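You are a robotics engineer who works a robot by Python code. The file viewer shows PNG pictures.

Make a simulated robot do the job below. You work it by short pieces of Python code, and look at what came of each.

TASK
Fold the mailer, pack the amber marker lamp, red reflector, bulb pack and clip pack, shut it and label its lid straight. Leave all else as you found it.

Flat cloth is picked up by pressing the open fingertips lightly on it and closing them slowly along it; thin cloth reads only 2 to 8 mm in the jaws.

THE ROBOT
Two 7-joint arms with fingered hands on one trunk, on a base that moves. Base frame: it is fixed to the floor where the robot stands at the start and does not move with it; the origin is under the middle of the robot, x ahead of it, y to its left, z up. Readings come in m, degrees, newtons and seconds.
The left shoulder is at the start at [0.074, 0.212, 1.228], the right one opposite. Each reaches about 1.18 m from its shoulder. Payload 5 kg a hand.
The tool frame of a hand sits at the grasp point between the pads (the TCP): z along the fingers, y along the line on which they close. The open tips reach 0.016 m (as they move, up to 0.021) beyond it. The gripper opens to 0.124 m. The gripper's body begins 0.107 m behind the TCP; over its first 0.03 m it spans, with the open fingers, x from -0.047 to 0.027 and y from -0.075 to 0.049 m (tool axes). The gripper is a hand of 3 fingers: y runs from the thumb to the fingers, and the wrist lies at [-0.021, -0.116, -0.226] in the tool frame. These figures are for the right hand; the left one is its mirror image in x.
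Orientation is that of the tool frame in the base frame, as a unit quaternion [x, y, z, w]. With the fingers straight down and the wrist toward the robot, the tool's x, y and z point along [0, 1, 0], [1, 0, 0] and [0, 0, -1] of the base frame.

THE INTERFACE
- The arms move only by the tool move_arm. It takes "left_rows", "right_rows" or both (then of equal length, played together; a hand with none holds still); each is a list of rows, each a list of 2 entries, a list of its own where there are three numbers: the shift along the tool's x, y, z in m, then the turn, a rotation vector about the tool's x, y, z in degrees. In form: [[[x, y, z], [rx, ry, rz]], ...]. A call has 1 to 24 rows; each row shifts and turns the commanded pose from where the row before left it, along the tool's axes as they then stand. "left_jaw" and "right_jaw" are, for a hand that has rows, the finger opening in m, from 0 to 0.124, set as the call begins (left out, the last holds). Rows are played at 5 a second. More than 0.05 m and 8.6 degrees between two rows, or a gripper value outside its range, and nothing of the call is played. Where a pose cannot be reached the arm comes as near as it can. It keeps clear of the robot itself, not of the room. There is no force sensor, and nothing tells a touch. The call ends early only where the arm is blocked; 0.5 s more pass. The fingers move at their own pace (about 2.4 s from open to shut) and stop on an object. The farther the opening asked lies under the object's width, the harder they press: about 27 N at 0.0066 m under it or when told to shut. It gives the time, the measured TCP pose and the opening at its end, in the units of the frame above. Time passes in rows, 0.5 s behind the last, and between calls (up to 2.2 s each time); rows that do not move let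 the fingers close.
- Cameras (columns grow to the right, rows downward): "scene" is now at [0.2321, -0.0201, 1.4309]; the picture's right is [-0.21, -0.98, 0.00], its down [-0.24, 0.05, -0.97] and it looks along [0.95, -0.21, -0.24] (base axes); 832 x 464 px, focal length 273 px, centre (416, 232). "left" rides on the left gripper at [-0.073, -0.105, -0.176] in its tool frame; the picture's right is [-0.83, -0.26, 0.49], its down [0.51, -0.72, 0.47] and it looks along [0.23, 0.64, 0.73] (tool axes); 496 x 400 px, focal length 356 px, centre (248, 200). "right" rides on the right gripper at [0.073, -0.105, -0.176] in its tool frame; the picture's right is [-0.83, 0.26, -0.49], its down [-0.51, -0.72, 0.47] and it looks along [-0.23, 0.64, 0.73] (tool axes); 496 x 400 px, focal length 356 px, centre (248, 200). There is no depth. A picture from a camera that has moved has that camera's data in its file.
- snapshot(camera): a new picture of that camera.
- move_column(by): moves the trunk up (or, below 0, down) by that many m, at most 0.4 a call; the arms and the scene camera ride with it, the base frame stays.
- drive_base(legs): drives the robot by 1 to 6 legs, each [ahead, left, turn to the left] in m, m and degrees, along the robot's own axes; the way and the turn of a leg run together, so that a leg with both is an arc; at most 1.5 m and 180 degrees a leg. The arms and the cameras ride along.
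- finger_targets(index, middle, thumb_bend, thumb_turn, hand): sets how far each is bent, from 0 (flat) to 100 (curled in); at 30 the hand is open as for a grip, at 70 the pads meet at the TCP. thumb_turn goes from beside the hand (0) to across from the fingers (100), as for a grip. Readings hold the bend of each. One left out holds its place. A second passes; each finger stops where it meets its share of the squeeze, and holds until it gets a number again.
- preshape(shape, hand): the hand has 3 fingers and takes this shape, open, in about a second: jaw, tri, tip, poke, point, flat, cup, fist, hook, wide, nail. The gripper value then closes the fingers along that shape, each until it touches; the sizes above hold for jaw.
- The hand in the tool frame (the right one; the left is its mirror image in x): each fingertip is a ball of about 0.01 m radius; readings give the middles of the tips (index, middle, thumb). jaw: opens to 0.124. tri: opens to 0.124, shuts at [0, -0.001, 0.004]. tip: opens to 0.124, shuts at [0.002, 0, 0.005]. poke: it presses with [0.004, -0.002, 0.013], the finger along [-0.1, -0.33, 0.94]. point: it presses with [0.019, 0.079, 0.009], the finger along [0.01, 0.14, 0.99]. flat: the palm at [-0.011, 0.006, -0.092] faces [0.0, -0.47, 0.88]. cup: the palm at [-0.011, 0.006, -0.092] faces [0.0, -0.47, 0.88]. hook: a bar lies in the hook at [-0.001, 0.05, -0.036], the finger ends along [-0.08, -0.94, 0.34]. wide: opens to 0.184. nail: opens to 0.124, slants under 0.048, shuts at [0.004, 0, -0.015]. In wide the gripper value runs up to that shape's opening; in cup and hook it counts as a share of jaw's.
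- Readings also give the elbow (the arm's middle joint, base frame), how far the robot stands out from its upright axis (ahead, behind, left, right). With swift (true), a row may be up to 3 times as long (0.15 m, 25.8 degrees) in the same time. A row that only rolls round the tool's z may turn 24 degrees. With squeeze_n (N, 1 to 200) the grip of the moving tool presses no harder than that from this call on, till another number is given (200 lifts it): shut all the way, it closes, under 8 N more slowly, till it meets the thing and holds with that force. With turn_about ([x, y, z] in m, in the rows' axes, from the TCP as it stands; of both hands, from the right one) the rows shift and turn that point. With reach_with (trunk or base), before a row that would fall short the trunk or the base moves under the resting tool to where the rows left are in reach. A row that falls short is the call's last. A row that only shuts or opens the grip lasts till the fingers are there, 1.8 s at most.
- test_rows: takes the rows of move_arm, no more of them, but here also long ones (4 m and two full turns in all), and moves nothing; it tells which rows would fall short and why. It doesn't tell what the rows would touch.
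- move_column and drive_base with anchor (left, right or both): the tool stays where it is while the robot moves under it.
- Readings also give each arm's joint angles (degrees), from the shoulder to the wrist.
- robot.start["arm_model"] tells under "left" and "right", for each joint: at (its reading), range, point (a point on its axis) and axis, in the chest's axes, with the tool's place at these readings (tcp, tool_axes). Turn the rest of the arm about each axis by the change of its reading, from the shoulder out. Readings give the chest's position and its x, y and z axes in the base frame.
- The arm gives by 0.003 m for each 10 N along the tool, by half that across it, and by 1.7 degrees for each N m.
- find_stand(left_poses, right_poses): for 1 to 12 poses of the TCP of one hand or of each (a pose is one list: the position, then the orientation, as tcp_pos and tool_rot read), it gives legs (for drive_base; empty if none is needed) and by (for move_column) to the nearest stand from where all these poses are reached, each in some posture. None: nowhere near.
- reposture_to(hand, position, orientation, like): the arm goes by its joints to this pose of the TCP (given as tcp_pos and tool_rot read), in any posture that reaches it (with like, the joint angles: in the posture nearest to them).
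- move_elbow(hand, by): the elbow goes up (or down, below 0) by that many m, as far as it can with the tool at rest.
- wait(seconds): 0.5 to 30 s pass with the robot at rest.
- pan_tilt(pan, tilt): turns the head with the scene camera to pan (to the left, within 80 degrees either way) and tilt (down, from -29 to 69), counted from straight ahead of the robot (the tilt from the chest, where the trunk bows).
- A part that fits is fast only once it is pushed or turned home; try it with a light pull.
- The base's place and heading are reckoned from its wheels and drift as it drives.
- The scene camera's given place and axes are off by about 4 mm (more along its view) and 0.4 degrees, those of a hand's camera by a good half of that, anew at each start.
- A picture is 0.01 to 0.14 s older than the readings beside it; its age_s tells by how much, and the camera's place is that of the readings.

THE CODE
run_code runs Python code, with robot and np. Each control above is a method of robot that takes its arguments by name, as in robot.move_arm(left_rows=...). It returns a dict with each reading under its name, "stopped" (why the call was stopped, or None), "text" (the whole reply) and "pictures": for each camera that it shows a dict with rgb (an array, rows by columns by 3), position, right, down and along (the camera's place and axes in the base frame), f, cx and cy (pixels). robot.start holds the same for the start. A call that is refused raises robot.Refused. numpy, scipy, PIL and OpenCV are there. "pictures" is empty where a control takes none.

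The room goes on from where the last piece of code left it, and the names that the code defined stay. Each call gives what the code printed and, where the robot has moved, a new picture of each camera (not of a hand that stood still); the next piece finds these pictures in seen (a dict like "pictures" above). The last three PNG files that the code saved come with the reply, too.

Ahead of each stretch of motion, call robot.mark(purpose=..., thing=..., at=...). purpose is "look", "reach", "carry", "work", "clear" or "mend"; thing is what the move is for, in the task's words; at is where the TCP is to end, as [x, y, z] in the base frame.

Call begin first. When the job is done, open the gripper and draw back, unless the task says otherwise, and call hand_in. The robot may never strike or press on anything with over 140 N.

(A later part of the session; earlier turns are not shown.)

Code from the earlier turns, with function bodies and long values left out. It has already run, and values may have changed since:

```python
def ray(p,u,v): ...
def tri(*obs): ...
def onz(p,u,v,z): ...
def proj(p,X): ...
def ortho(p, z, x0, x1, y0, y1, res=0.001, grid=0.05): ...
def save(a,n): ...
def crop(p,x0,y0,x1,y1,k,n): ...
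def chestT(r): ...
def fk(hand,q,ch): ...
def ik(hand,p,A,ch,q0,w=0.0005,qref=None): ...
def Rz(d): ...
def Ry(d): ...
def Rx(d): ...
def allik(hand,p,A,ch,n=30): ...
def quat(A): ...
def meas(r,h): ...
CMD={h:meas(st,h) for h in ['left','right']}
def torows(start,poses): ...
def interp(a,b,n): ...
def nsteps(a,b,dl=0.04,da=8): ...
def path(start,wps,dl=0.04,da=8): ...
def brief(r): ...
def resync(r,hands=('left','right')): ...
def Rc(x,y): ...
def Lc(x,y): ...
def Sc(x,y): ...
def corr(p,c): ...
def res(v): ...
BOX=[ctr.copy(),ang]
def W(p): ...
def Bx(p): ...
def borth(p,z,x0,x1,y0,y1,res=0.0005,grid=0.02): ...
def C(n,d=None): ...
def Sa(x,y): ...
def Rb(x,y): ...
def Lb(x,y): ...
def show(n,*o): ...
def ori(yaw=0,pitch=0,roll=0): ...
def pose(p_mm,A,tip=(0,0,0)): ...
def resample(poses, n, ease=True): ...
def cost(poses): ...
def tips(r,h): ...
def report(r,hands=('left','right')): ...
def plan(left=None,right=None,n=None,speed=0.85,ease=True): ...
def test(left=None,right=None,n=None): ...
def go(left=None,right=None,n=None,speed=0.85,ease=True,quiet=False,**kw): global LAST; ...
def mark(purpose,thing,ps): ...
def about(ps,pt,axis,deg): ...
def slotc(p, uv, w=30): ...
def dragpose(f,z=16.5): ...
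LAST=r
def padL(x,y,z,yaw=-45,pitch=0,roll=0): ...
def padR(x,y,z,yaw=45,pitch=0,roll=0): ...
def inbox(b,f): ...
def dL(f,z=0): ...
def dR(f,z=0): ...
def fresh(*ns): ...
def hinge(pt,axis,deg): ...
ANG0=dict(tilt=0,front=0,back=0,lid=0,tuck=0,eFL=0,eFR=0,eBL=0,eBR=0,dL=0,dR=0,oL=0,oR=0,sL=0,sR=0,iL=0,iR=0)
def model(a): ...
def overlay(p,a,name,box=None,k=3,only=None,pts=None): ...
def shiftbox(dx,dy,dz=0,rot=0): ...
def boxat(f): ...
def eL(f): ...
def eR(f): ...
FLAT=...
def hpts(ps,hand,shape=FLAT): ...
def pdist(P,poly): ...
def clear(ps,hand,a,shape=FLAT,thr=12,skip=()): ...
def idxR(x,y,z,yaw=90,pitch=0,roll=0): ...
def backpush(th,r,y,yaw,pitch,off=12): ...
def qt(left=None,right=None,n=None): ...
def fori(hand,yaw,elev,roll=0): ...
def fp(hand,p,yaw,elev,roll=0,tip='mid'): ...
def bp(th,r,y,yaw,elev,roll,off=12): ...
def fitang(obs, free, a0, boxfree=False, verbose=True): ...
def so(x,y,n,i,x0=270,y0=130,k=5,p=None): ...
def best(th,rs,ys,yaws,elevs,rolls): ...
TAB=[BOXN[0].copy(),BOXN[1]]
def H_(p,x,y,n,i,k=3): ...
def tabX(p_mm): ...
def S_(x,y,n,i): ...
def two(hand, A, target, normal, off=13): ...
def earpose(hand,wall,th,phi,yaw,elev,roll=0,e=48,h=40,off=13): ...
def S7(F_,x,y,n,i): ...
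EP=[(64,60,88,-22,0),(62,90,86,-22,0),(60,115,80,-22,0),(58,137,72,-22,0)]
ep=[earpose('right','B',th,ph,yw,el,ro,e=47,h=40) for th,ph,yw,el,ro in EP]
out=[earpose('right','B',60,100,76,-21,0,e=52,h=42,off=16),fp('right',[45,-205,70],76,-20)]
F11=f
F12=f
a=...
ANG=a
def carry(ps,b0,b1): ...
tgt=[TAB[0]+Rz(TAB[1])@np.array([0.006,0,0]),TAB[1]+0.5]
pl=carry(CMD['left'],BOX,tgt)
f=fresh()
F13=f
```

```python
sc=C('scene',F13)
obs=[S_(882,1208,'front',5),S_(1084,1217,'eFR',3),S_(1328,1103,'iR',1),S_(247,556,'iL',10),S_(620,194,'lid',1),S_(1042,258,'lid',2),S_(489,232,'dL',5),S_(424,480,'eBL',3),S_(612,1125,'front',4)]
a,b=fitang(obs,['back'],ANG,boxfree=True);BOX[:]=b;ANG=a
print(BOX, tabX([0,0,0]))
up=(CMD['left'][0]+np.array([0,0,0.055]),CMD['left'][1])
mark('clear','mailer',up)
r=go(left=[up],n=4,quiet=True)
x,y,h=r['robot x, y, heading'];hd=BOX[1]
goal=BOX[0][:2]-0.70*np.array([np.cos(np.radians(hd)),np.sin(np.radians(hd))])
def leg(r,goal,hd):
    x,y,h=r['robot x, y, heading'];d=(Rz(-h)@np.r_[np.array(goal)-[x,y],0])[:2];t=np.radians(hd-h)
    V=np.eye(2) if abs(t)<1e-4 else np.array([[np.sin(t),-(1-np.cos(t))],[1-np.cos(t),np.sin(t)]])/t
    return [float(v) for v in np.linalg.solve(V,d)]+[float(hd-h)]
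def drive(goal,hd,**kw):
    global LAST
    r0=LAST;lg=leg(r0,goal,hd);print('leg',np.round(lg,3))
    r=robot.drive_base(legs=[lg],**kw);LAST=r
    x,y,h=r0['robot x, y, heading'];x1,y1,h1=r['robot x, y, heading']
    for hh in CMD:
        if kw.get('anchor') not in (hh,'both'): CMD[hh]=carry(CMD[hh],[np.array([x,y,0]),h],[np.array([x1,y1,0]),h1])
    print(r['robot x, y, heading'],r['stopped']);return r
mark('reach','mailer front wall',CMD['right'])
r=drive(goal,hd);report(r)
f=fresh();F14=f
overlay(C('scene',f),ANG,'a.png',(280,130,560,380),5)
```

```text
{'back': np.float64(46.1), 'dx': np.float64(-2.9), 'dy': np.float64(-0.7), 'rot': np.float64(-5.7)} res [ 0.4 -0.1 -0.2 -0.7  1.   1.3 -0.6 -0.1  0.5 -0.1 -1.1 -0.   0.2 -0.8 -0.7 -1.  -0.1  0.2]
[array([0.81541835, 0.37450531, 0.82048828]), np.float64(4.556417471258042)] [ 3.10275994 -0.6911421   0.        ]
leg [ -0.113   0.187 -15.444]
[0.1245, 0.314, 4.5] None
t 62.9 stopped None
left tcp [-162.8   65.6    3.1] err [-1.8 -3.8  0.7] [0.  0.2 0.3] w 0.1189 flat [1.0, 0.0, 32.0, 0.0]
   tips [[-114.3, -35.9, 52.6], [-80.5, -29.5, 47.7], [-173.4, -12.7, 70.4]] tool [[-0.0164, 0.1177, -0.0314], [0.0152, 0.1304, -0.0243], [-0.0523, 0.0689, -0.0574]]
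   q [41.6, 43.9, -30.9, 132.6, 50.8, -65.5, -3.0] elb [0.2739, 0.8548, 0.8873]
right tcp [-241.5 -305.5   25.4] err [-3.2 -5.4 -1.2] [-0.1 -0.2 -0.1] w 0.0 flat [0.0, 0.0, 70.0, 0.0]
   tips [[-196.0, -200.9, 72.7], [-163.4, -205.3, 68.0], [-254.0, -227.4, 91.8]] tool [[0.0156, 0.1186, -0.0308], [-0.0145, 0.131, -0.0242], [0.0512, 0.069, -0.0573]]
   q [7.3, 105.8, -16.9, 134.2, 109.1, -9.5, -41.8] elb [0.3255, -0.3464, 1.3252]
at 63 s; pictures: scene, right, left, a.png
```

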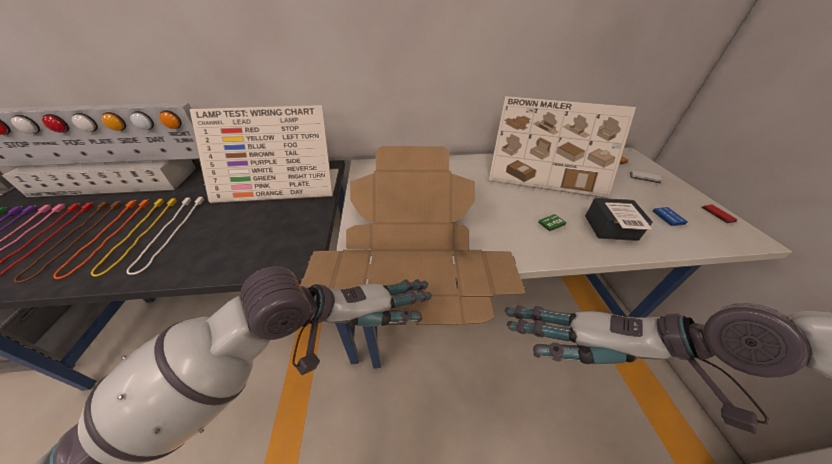

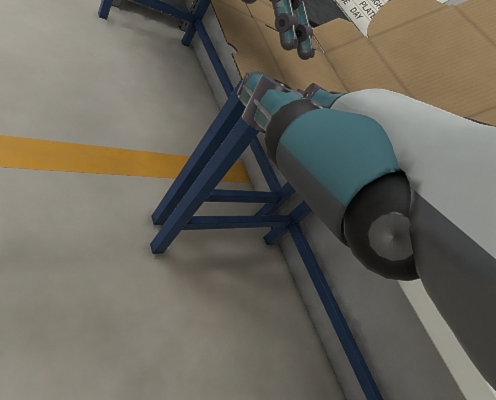

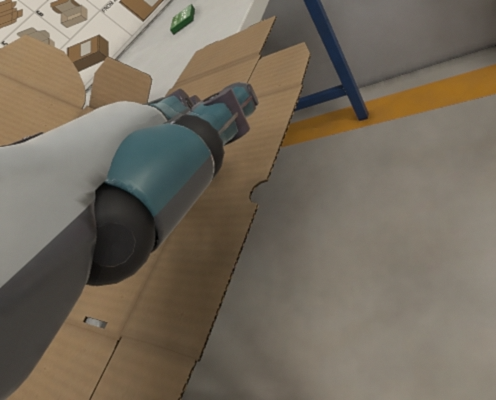

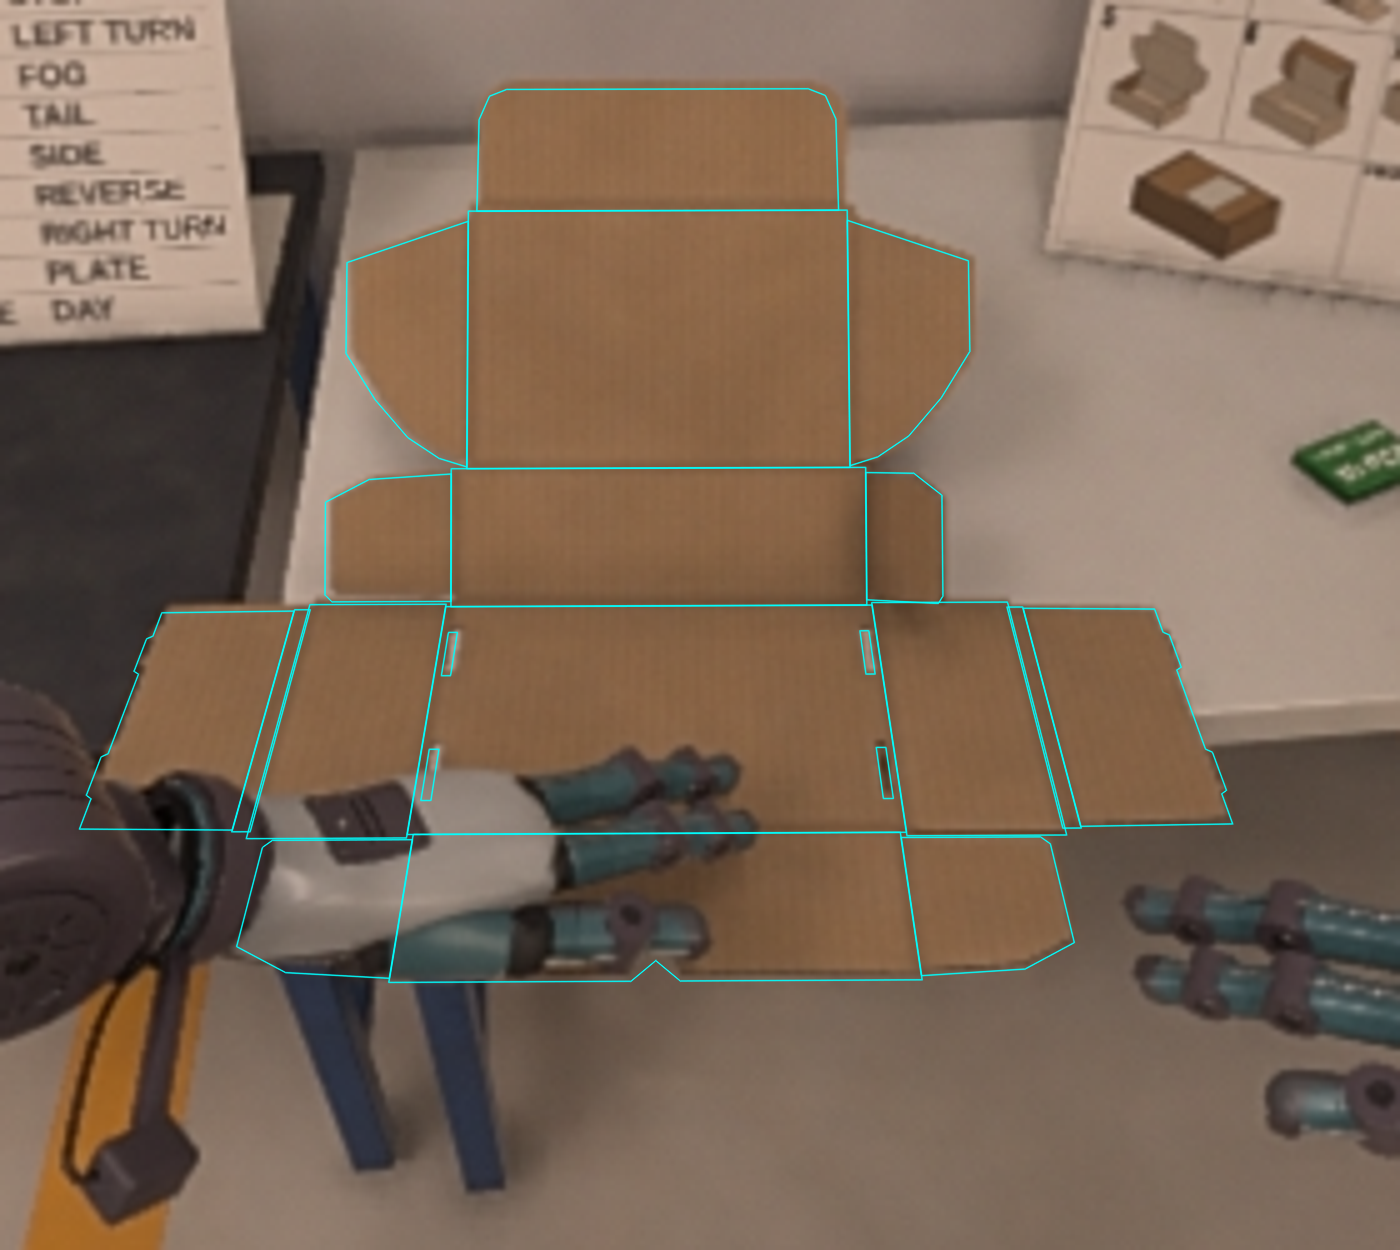

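```python
resync(LAST);shiftbox(2,-1)
def cl(ps,hand,a,thr=12,skip=(),shape=None,notable=False):
    c=clear(ps,hand,a,shape or FLAT,thr,skip)
    return [x for x in c if not(notable and x[2]=='table')][:6]
for yw,el,ro,x in [(-88,-38,-45,32),(-92,-40,-55,30),(-92,-45,-40,34)]:
    h_=fp('left',[x,5,10],yw,el,ro)
    print(yw,el,ro,x,[ (th,cl(h_,'left',dict(ANG,front=th),25,('base',),notable=True)[:2]) for th in (110,130,145,160,173)], cl(h_,'left',ANG,15))
def frontpose(th,y,yaw,elev,roll=0,r=60,off=13):
    t=np.radians(th);u=np.array([-np.cos(t),0,np.sin(t)]);m=np.array([-np.sin(t),0,-np.cos(t)])
    return two('right',fori('right',yaw,elev,roll),np.array([-77,y,0])+r*u,m,off)
FP=[(-8,-60,50,4,0,66),(10,-60,48,4,0,64),(35,-60,46,0,0,60),(60,-60,44,-6,0,58),(85,-60,44,-14,0,58),(110,-60,46,-24,0,58),(135,-60,48,-30,0,58),(155,-60,50,-32,0,58),(176,-60,50,-32,0,58)]
fps=[frontpose(*s_) for s_ in FP]
for s_,p_ in zip(FP,fps): print(s_[0],cl(p_,'right',dict(ANG,front=max(s_[0],0))))
pre=fp('right',[-185,-120,-15],56,0)
print(qt(right=[pre]+fps,n=24))
```

```text
-88 -38 -45 32 [(110, []), (130, [(19, 'thumb', 'front'), (25, 'idx', 'front')]), (145, [(11, 'idx', 'front')]), (160, [(7, 'idx', 'front'), (24, 'mid', 'front')]), (173, [(18, 'idx', 'front'), (22, 'mid', 'front')])] [(0, 'mid', 'base'), (2, 'mid', 'table')]
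-92 -40 -55 30 [(110, []), (130, []), (145, [(14, 'idx', 'front')]), (160, [(10, 'idx', 'front'), (24, 'mid', 'front')]), (173, [(20, 'mid', 'front'), (21, 'idx', 'front')])] [(0, 'mid', 'base'), (2, 'mid', 'table')]
-92 -45 -40 34 [(110, []), (130, [(19, 'thumb', 'front')]), (145, [(12, 'idx', 'front')]), (160, [(6, 'idx', 'front')]), (173, [(16, 'idx', 'front'), (24, 'mid', 'front')])] [(0, 'mid', 'base'), (2, 'mid', 'table')]
-8 [(11, 'mid', 'front')]
10 [(3, 'mid', 'front'), (12, 'idx', 'front')]
35 [(3, 'mid', 'front')]
60 [(3, 'mid', 'front')]
85 [(3, 'mid', 'front')]
110 [(3, 'mid', 'front')]
135 [(3, 'mid', 'front')]
155 [(3, 'mid', 'front')]
176 [(3, 'mid', 'front'), (8, 'mid', 'base'), (10, 'mid', 'table'), (11, 'idx', 'front')]
(24, 'ok')
at 63 s; pictures: scene
```

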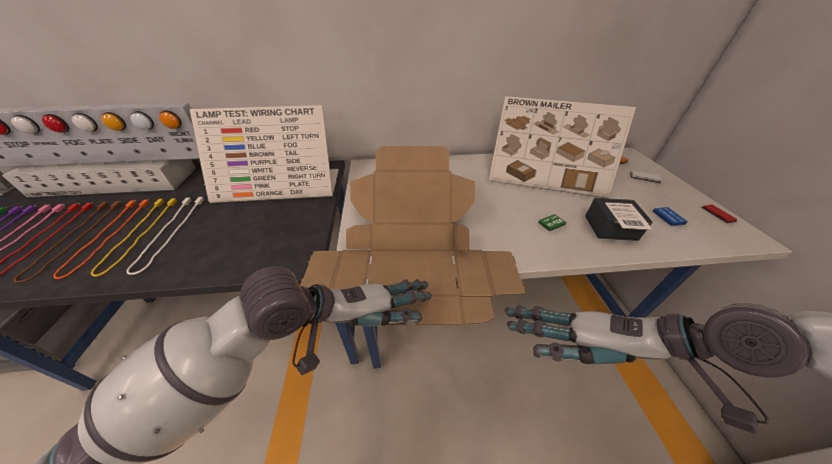

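```python
hold3=fp('left',[31,5,-6],-90,-40,-48)
lw=[fp('left',[20,5,60],-86,-38,-42),fp('left',[31,5,34],-90,-40,-48),hold3]
FP=[(-8,-60,50,4,0,66),(10,-60,48,4,0,64),(35,-60,46,0,0,60),(60,-60,44,-6,0,58),(85,-60,44,-14,0,56),(110,-60,46,-24,0,54),(135,-62,48,-30,0,52),(155,-62,50,-32,0,52),(181,-62,50,-32,0,52)]
fps=[frontpose(*s_) for s_ in FP]
rw=[fp('right',[-192,-150,20],62,-6),fp('right',[-188,-105,-22],54,2),fps[0]]
print(qt(left=lw,right=rw))
mark('reach','mailer front wall',fps[0])
r=go(left=lw,right=rw,n=12)
f=fresh()
overlay(C('scene',f),ANG,'a.png',(280,150,560,400),5)
```

```text
(9, 'ok')
rows 12
t 66.4 stopped None
left tcp [-40.9 113.5  31.8] err [ 0.8 -0.7  5.1] [-2.8  0.6  1.3] w 0.1189 flat [0.0, 0.0, 32.0, 0.0]
   tips [[10.7, 2.0, 33.0], [31.3, 0.3, 8.7], [-15.5, 29.0, 86.5]] tool [[-0.0164, 0.1177, -0.0314], [0.0107, 0.1334, -0.0255], [-0.0524, 0.0694, -0.0568]]
   q [73.7, 32.8, -41.6, 86.7, 90.1, -97.8, -10.0] elb [0.4802, 0.7909, 0.9571]
right tcp [-200.7 -128.1 -112.2] err [-1.6  2.3  0.2] [-0.2 -0.2  0.1] w 0.0 flat [0.0, 0.0, 70.0, 0.0]
   tips [[-158.7, -54.0, -22.8], [-126.6, -62.7, -21.7], [-222.1, -73.9, -26.9]] tool [[0.0156, 0.1186, -0.0308], [-0.0145, 0.131, -0.0242], [0.0512, 0.069, -0.0573]]
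   q [12.9, 48.9, -23.2, 123.4, 67.6, -18.8, -35.5] elb [0.1893, -0.2472, 0.9039]
at 66 s; pictures: scene, right, left, a.png
```

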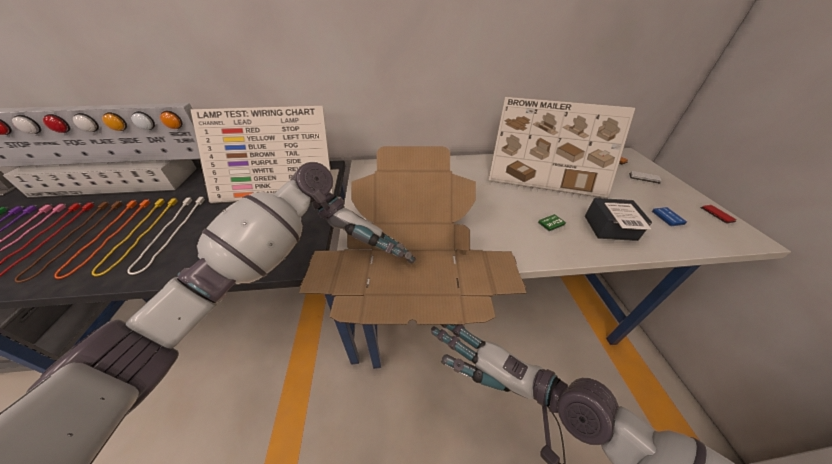

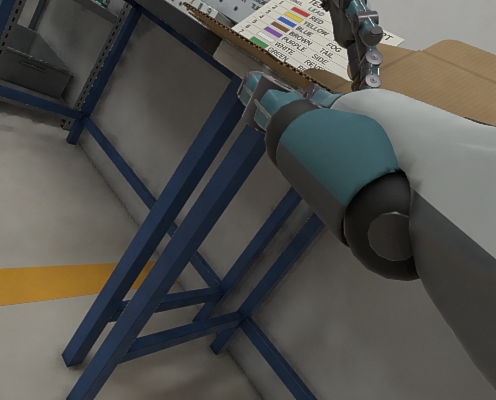

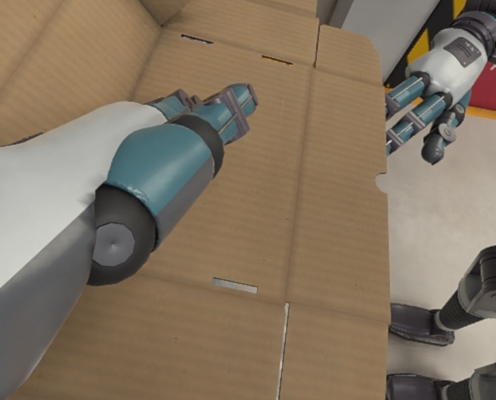

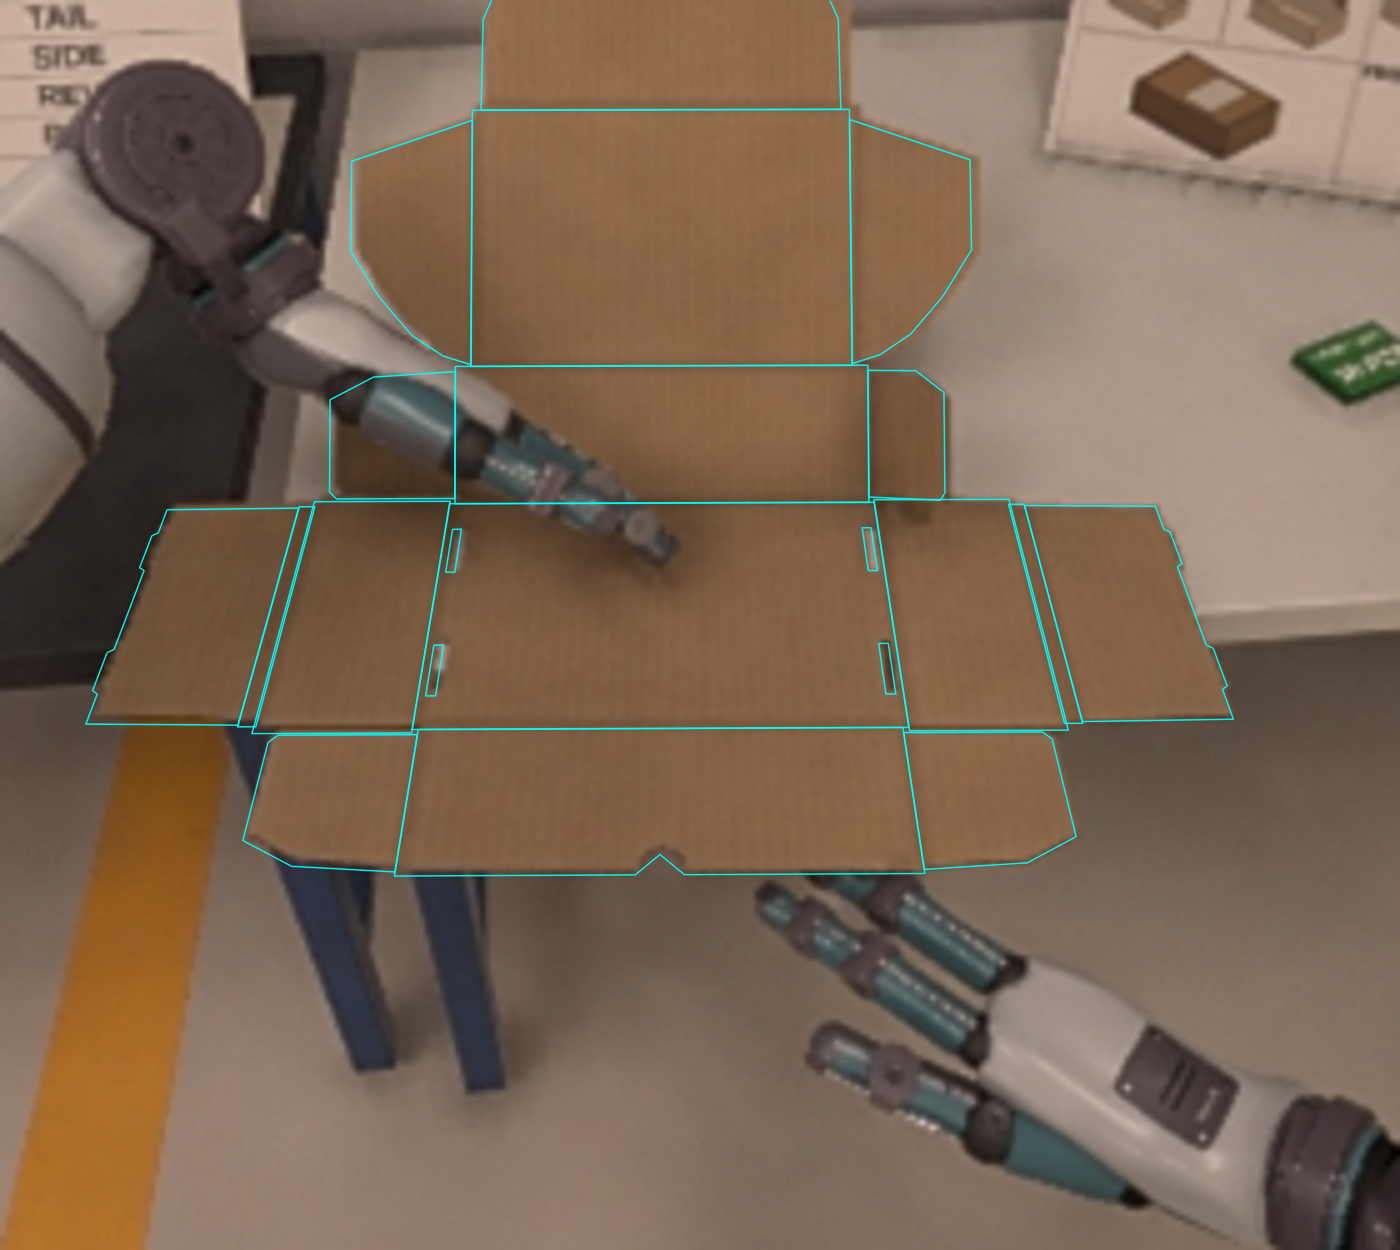

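```python
mark('work','mailer front wall',fps[-1])
r=go(right=fps[1:6],n=10)
report(r,['left'])
f=fresh('scene','left')
overlay(C('left',f),dict(ANG,front=108),'b.png',k=2)
overlay(C('scene',f),dict(ANG,front=108),'a.png',(280,200,560,380),5)
```

```text
rows 10
t 68.9 stopped None
right tcp [-174.2 -148.1   23.7] err [-3.7  0.6 -0.6] [-0.1 -0.5 -0.4] w 0.0 flat [0.0, 1.0, 70.0, 0.0]
   tips [[-105.7, -53.1, 63.0], [-75.6, -65.4, 58.1], [-167.1, -65.6, 85.4]] tool [[0.0156, 0.1186, -0.0308], [-0.0147, 0.1301, -0.0247], [0.0512, 0.069, -0.0573]]
   q [34.8, 40.9, -17.4, 136.3, 48.8, -77.9, -0.8] elb [0.315, -0.1923, 0.8636]
t 68.9 stopped None
left tcp [-37.7 110.8  38. ] err [ 4.  -3.4 11.3] [-5.8  1.5  2.8] w 0.1189 flat [0.0, 0.0, 32.0, 0.0]
   tips [[14.3, -0.3, 46.4], [42.1, -1.6, 23.1], [-14.1, 29.0, 97.5]] tool [[-0.0164, 0.1177, -0.0314], [0.0157, 0.1345, -0.0295], [-0.0524, 0.0694, -0.0568]]
   q [72.9, 33.3, -40.1, 87.7, 90.7, -95.8, -11.3] elb [0.4735, 0.794, 0.954]
at 69 s; pictures: scene, right, left, b.png, a.png
```

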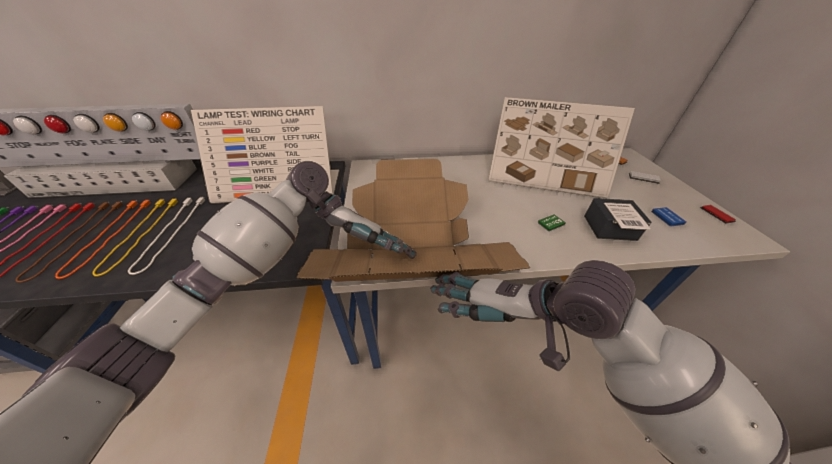

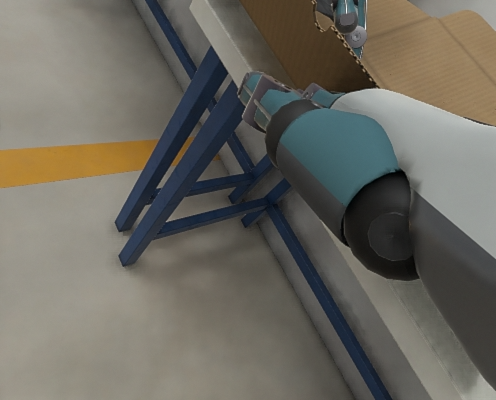

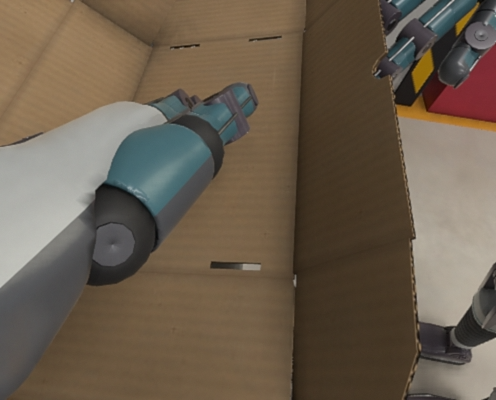

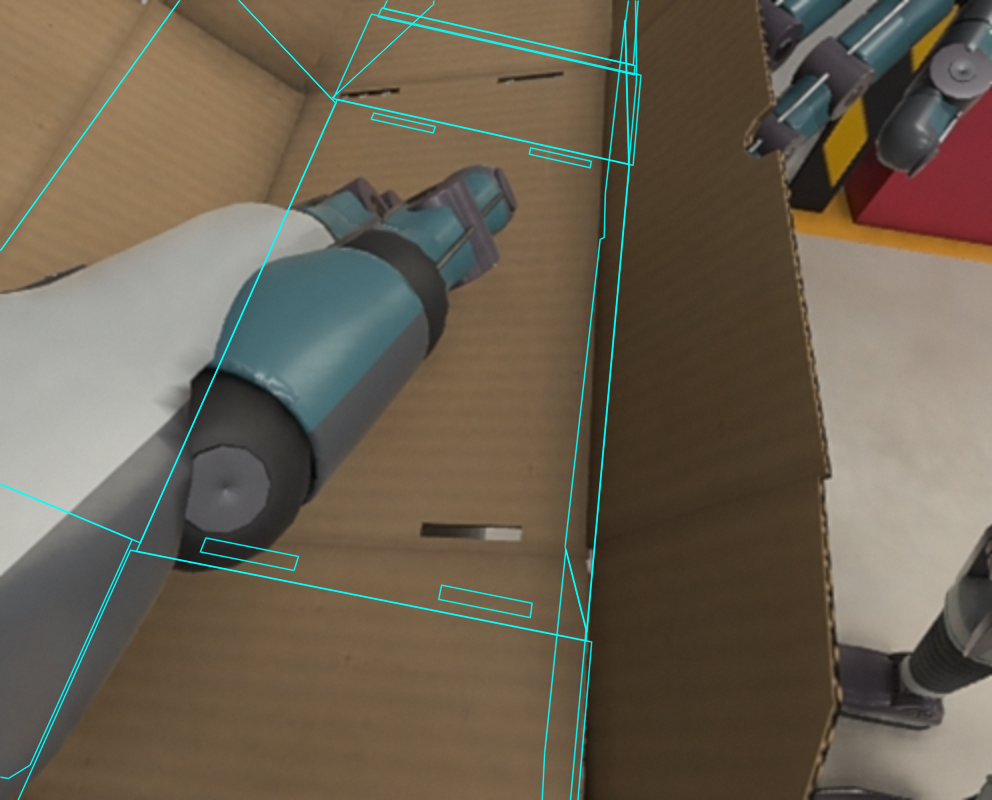

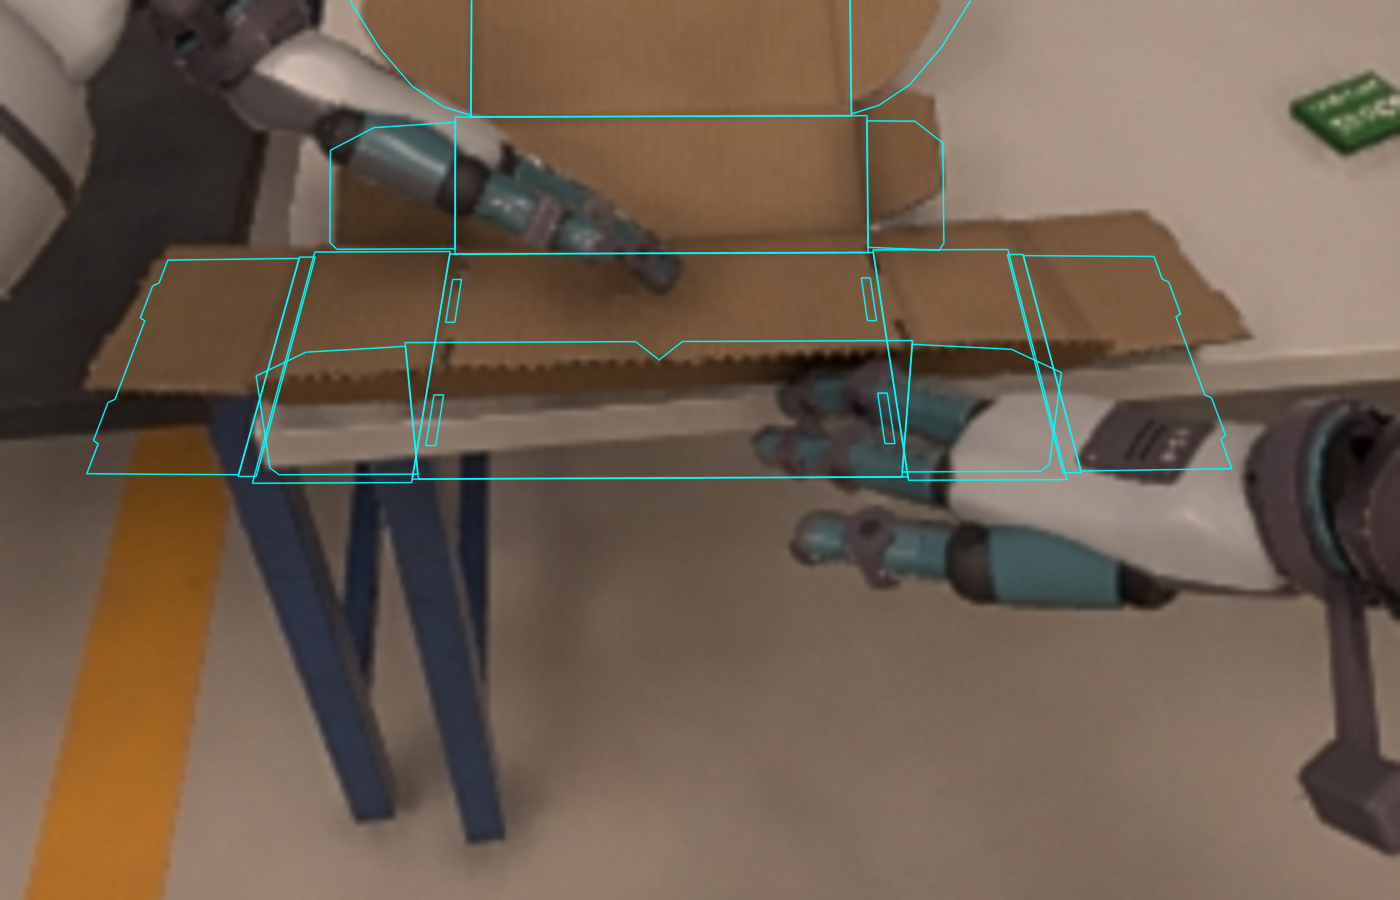

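```python
F15=f;sc=C('scene',f);lc=C('left',f)
def S_(x,y,n,i): return so(x,y,n,i,280,200,5,sc)
EDGE=77
obs=[S_(1147,212,'iR',10),S_(1252,337,'iR',1),S_(167,247,'iL',10),S_(85,387,'iL',1),H_(lc,830,477,'front',1,2),H_(lc,590,560,'base',0,2),H_(lc,307,90,'base',2,2),H_(lc,840,700,'eFL',4,2),H_(lc,421,535,'slotFL',2,2),H_(lc,521,540,'slotFL',3,2),H_(lc,562,75,'slotFR',3,2)]
a,b=fitang(obs,['tilt','front'],dict(ANG,tilt=-15,front=80),boxfree=True)
BOXprev=[BOX[0].copy(),BOX[1]];BOX[:]=b;A15=a
report(LAST);print(tabX([0,0,0]),BOX[1]-TAB[1])
overlay(sc,a,'a.png',(280,130,560,380),5);overlay(lc,a,'b.png',k=2);overlay(C('right',F15),a,'c.png',(150,0,496,200),4)
print(cl(meas(LAST,'right'),'right',a,20))
```

```text
{'tilt': np.float64(-16.8), 'front': np.float64(44.0), 'dx': np.float64(11.5), 'dy': np.float64(-8.2), 'rot': np.float64(3.1)} res [ 0.2  1.9  1.   4.4  1.3  3.1  0.5  5.4  0.4 -2.1 -1.9 -0.8 -1.7 -1.6  0.3  1.3 -0.8  1.5 -0.2  1.3  0.9 -2.1]
t 68.9 stopped None
left tcp [-42.7 121.4  38. ] err [ 3.8 -3.6 11.3] [-5.8  1.5  2.8] w 0.1189 flat [0.0, 0.0, 32.0, 0.0]
   tips [[3.2, 7.7, 46.4], [30.9, 4.9, 23.1], [-23.5, 38.5, 97.5]] tool [[-0.0164, 0.1177, -0.0314], [0.0157, 0.1345, -0.0295], [-0.0524, 0.0694, -0.0568]]
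   q [72.9, 33.3, -40.1, 87.7, 90.7, -95.8, -11.3] elb [0.4735, 0.794, 0.954]
right tcp [-192.9 -129.7   23.7] err [-3.6  0.8 -0.6] [-0.1 -0.5 -0.4] w 0.0 flat [0.0, 1.0, 70.0, 0.0]
   tips [[-119.4, -38.5, 63.0], [-90.0, -52.5, 58.1], [-181.4, -47.7, 85.4]] tool [[0.0156, 0.1186, -0.0308], [-0.0147, 0.1301, -0.0247], [0.0512, 0.069, -0.0573]]
   q [34.8, 40.9, -17.4, 136.3, 48.8, -77.9, -0.8] elb [0.315, -0.1923, 0.8636]
[ 15.66688671 -11.04030409   0.        ] -2.1149174952333105
Traceback (most recent call last):
  File "code56", line 9, in <module>
    overlay(sc,a,'a.png',(280,130,560,380),5);overlay(lc,a,'b.png',k=2);overlay(C('right',F15),a,'c.png',(150,0,496,200),4)
                                                                                ~^^^^^^^^^^^^^
  File "code11", line 44, in C
    def C(n,d=None): return corr((d or seen)[n],CAL[n])
                                 ~~~~~~~~~~~^^^
KeyError: 'right'
at 69 s; pictures: a.png, b.png
```

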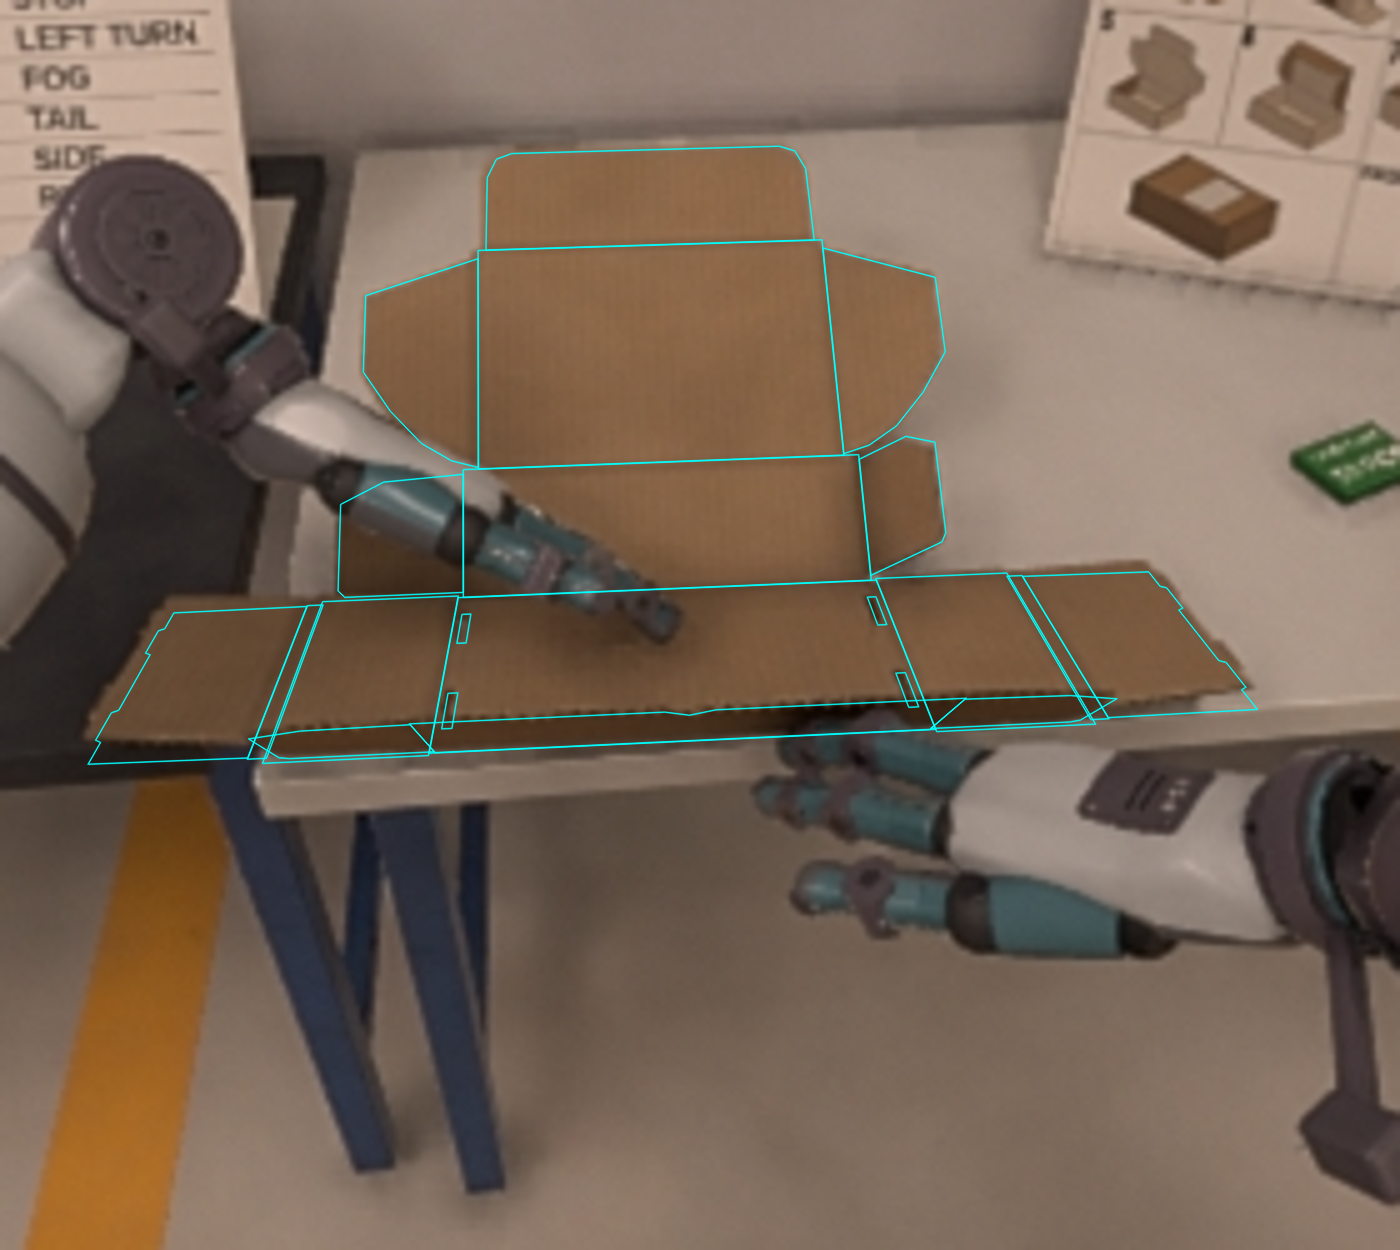

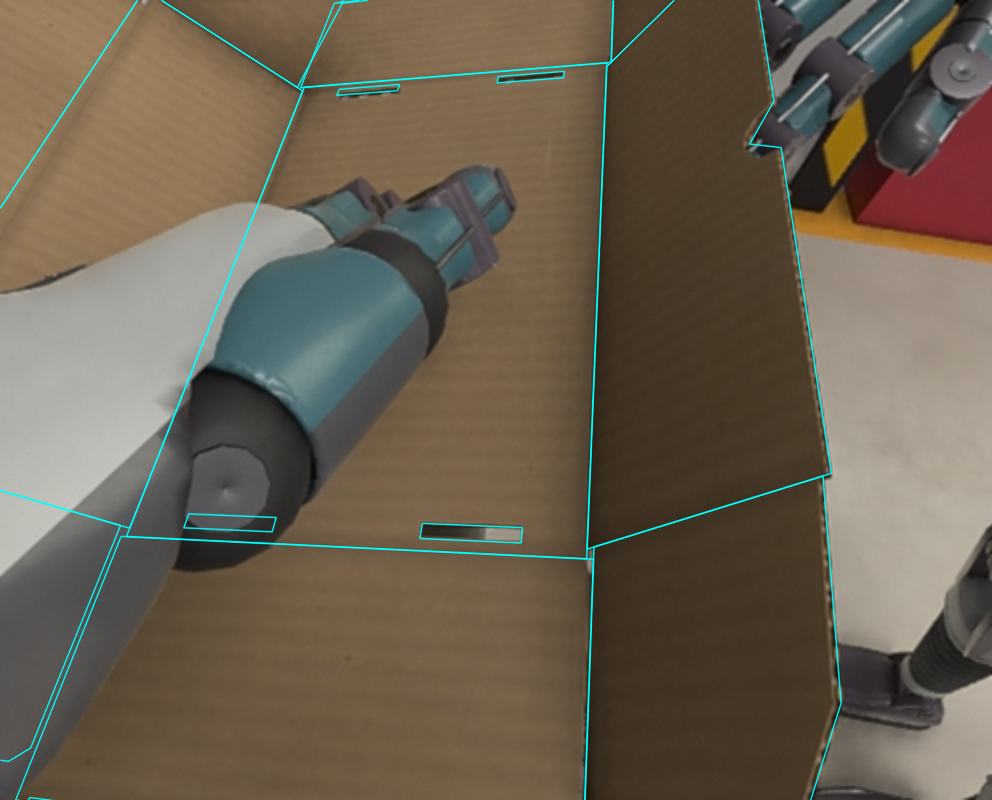

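```python
def frontmid(th,y,yaw,elev,r,off=13,roll=0):
    t=np.radians(th);u=np.array([-np.cos(t),0,np.sin(t)]);m=np.array([-np.sin(t),0,-np.cos(t)])
    return fp('right',np.array([-77,y,0])+r*u+off*m,yaw,elev,roll)
shiftbox(-7,2,0,0)
p=frontmid(35,-45,36,-4,68)
hold4=(CMD['left'][0]+np.array([0,0,-0.014]),CMD['left'][1])
print(cl(p,'right',dict(ANG,front=35)),qt(right=[p]))
mark('mend','mailer front wall',p)
r=go(left=[hold4],right=[p],n=6)
f=fresh();F16=f;EDGE=-38
overlay(C('left',f),dict(ANG,front=35),'b.png',k=2)
overlay(C('scene',f),dict(ANG,front=35),'a.png',(280,130,560,380),5)
```

```text
[(3, 'mid', 'front')] (4, 'ok')
rows 6
t 70.8 stopped None
left tcp [-34.5 119.3  24.7] err [ 5.  -3.8 12. ] [-6.2  1.7  3.2] w 0.1189 flat [0.0, 0.0, 32.0, 0.0]
   tips [[11.1, 5.5, 34.3], [33.9, 4.1, 9.2], [-15.9, 36.8, 85.0]] tool [[-0.0164, 0.1177, -0.0314], [0.0138, 0.1318, -0.0249], [-0.0524, 0.0694, -0.0568]]
   q [72.2, 33.0, -40.3, 86.8, 90.3, -95.0, -13.0] elb [0.4735, 0.7908, 0.9513]
right tcp [-240.3  -98.2  -49.8] err [-2.1 -0.6 -1.4] [ 0.4 -0.1 -0.1] w 0.0 flat [0.0, 0.0, 70.0, 0.0]
   tips [[-171.8, -28.8, 26.0], [-141.1, -45.5, 29.5], [-238.1, -33.0, 30.2]] tool [[0.0156, 0.1186, -0.0308], [-0.0159, 0.1337, -0.0279], [0.0512, 0.069, -0.0573]]
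   q [6.2, 35.6, -12.3, 138.8, 33.2, -44.2, -6.3] elb [0.1221, -0.1738, 0.8505]
at 71 s; pictures: scene, right, left, b.png, a.png
```

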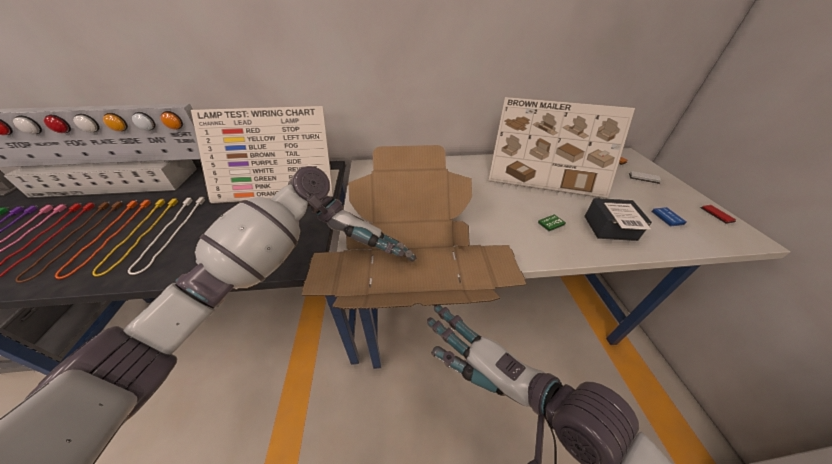

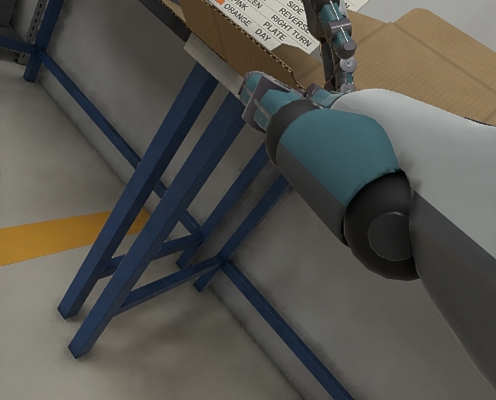

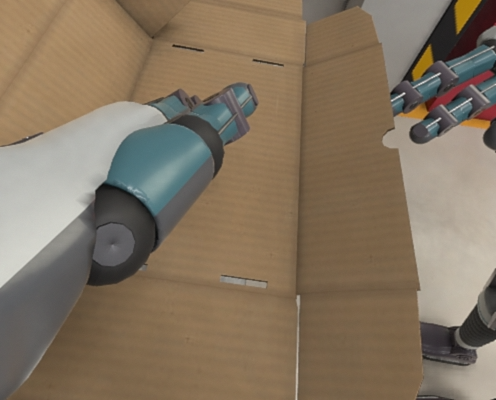

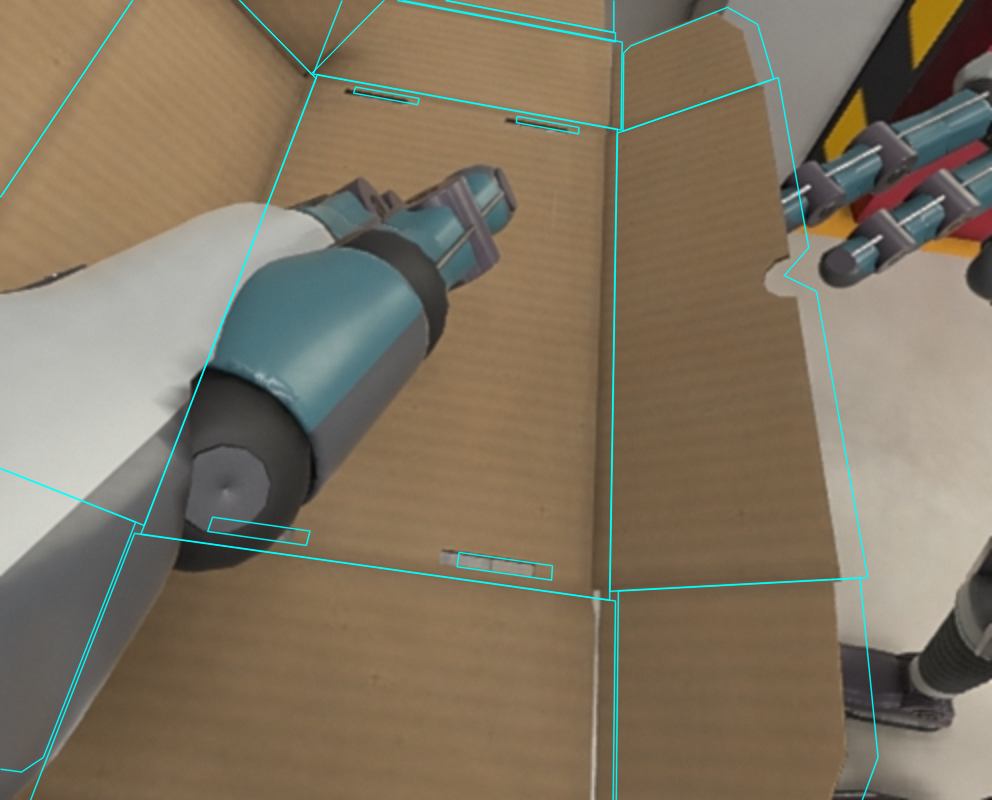

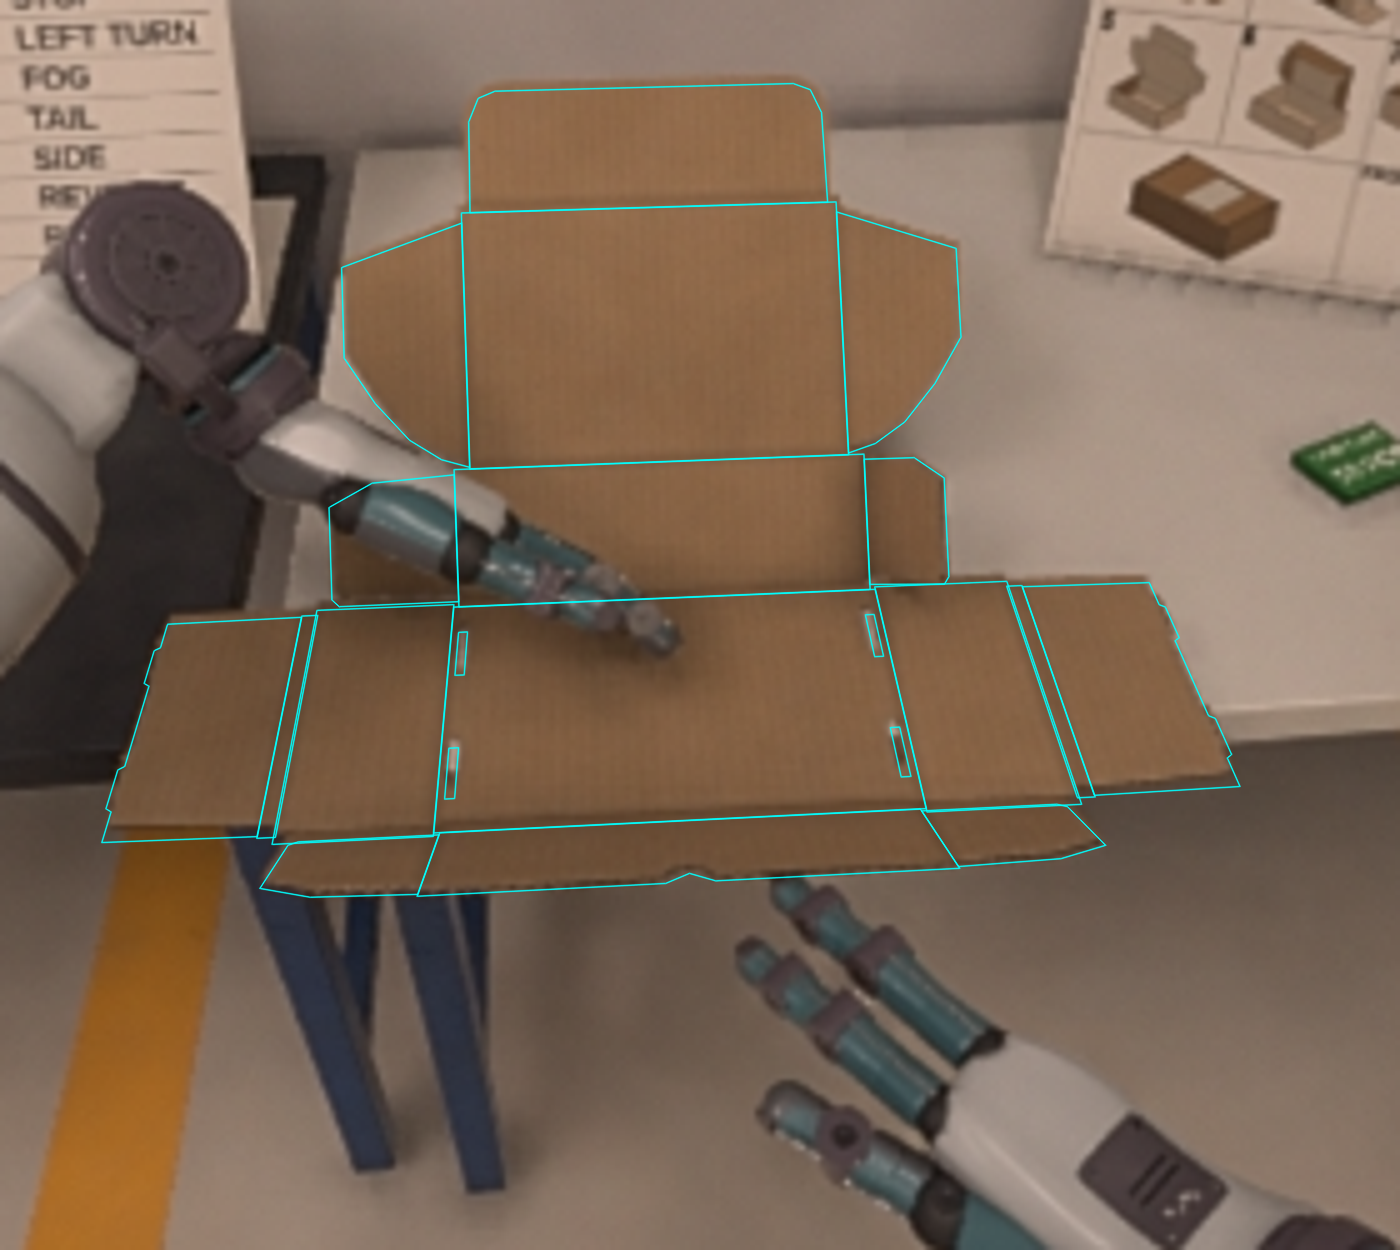

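```python
import inspect
report(LAST)
shiftbox(4.5,0)
P=fresh()
sc=C('scene',P);lc=C('left',P);rc=C('right',P)
a=dict(ANG);a['front']=38
overlay(sc,a,'s.png',(270,100,600,330),4)
overlay(lc,a,'l.png',None,2)
overlay(rc,a,'r.png',None,2)
```

```text
t 70.8 stopped None
left tcp [-34.5 119.3  24.7] err [ 5.  -3.8 12. ] [-6.2  1.7  3.2] w 0.1189 flat [0.0, 0.0, 32.0, 0.0]
   tips [[11.1, 5.5, 34.3], [33.9, 4.1, 9.2], [-15.9, 36.8, 85.0]] tool [[-0.0164, 0.1177, -0.0314], [0.0138, 0.1318, -0.0249], [-0.0524, 0.0694, -0.0568]]
   q [72.2, 33.0, -40.3, 86.8, 90.3, -95.0, -13.0] elb [0.4735, 0.7908, 0.9513]
right tcp [-240.3  -98.2  -49.8] err [-2.1 -0.6 -1.4] [ 0.4 -0.1 -0.1] w 0.0 flat [0.0, 0.0, 70.0, 0.0]
   tips [[-171.8, -28.8, 26.0], [-141.1, -45.5, 29.5], [-238.1, -33.0, 30.2]] tool [[0.0156, 0.1186, -0.0308], [-0.0159, 0.1337, -0.0279], [0.0512, 0.069, -0.0573]]
   q [6.2, 35.6, -12.3, 138.8, 33.2, -44.2, -6.3] elb [0.1221, -0.1738, 0.8505]
at 71 s; pictures: s.png, l.png, r.png
```

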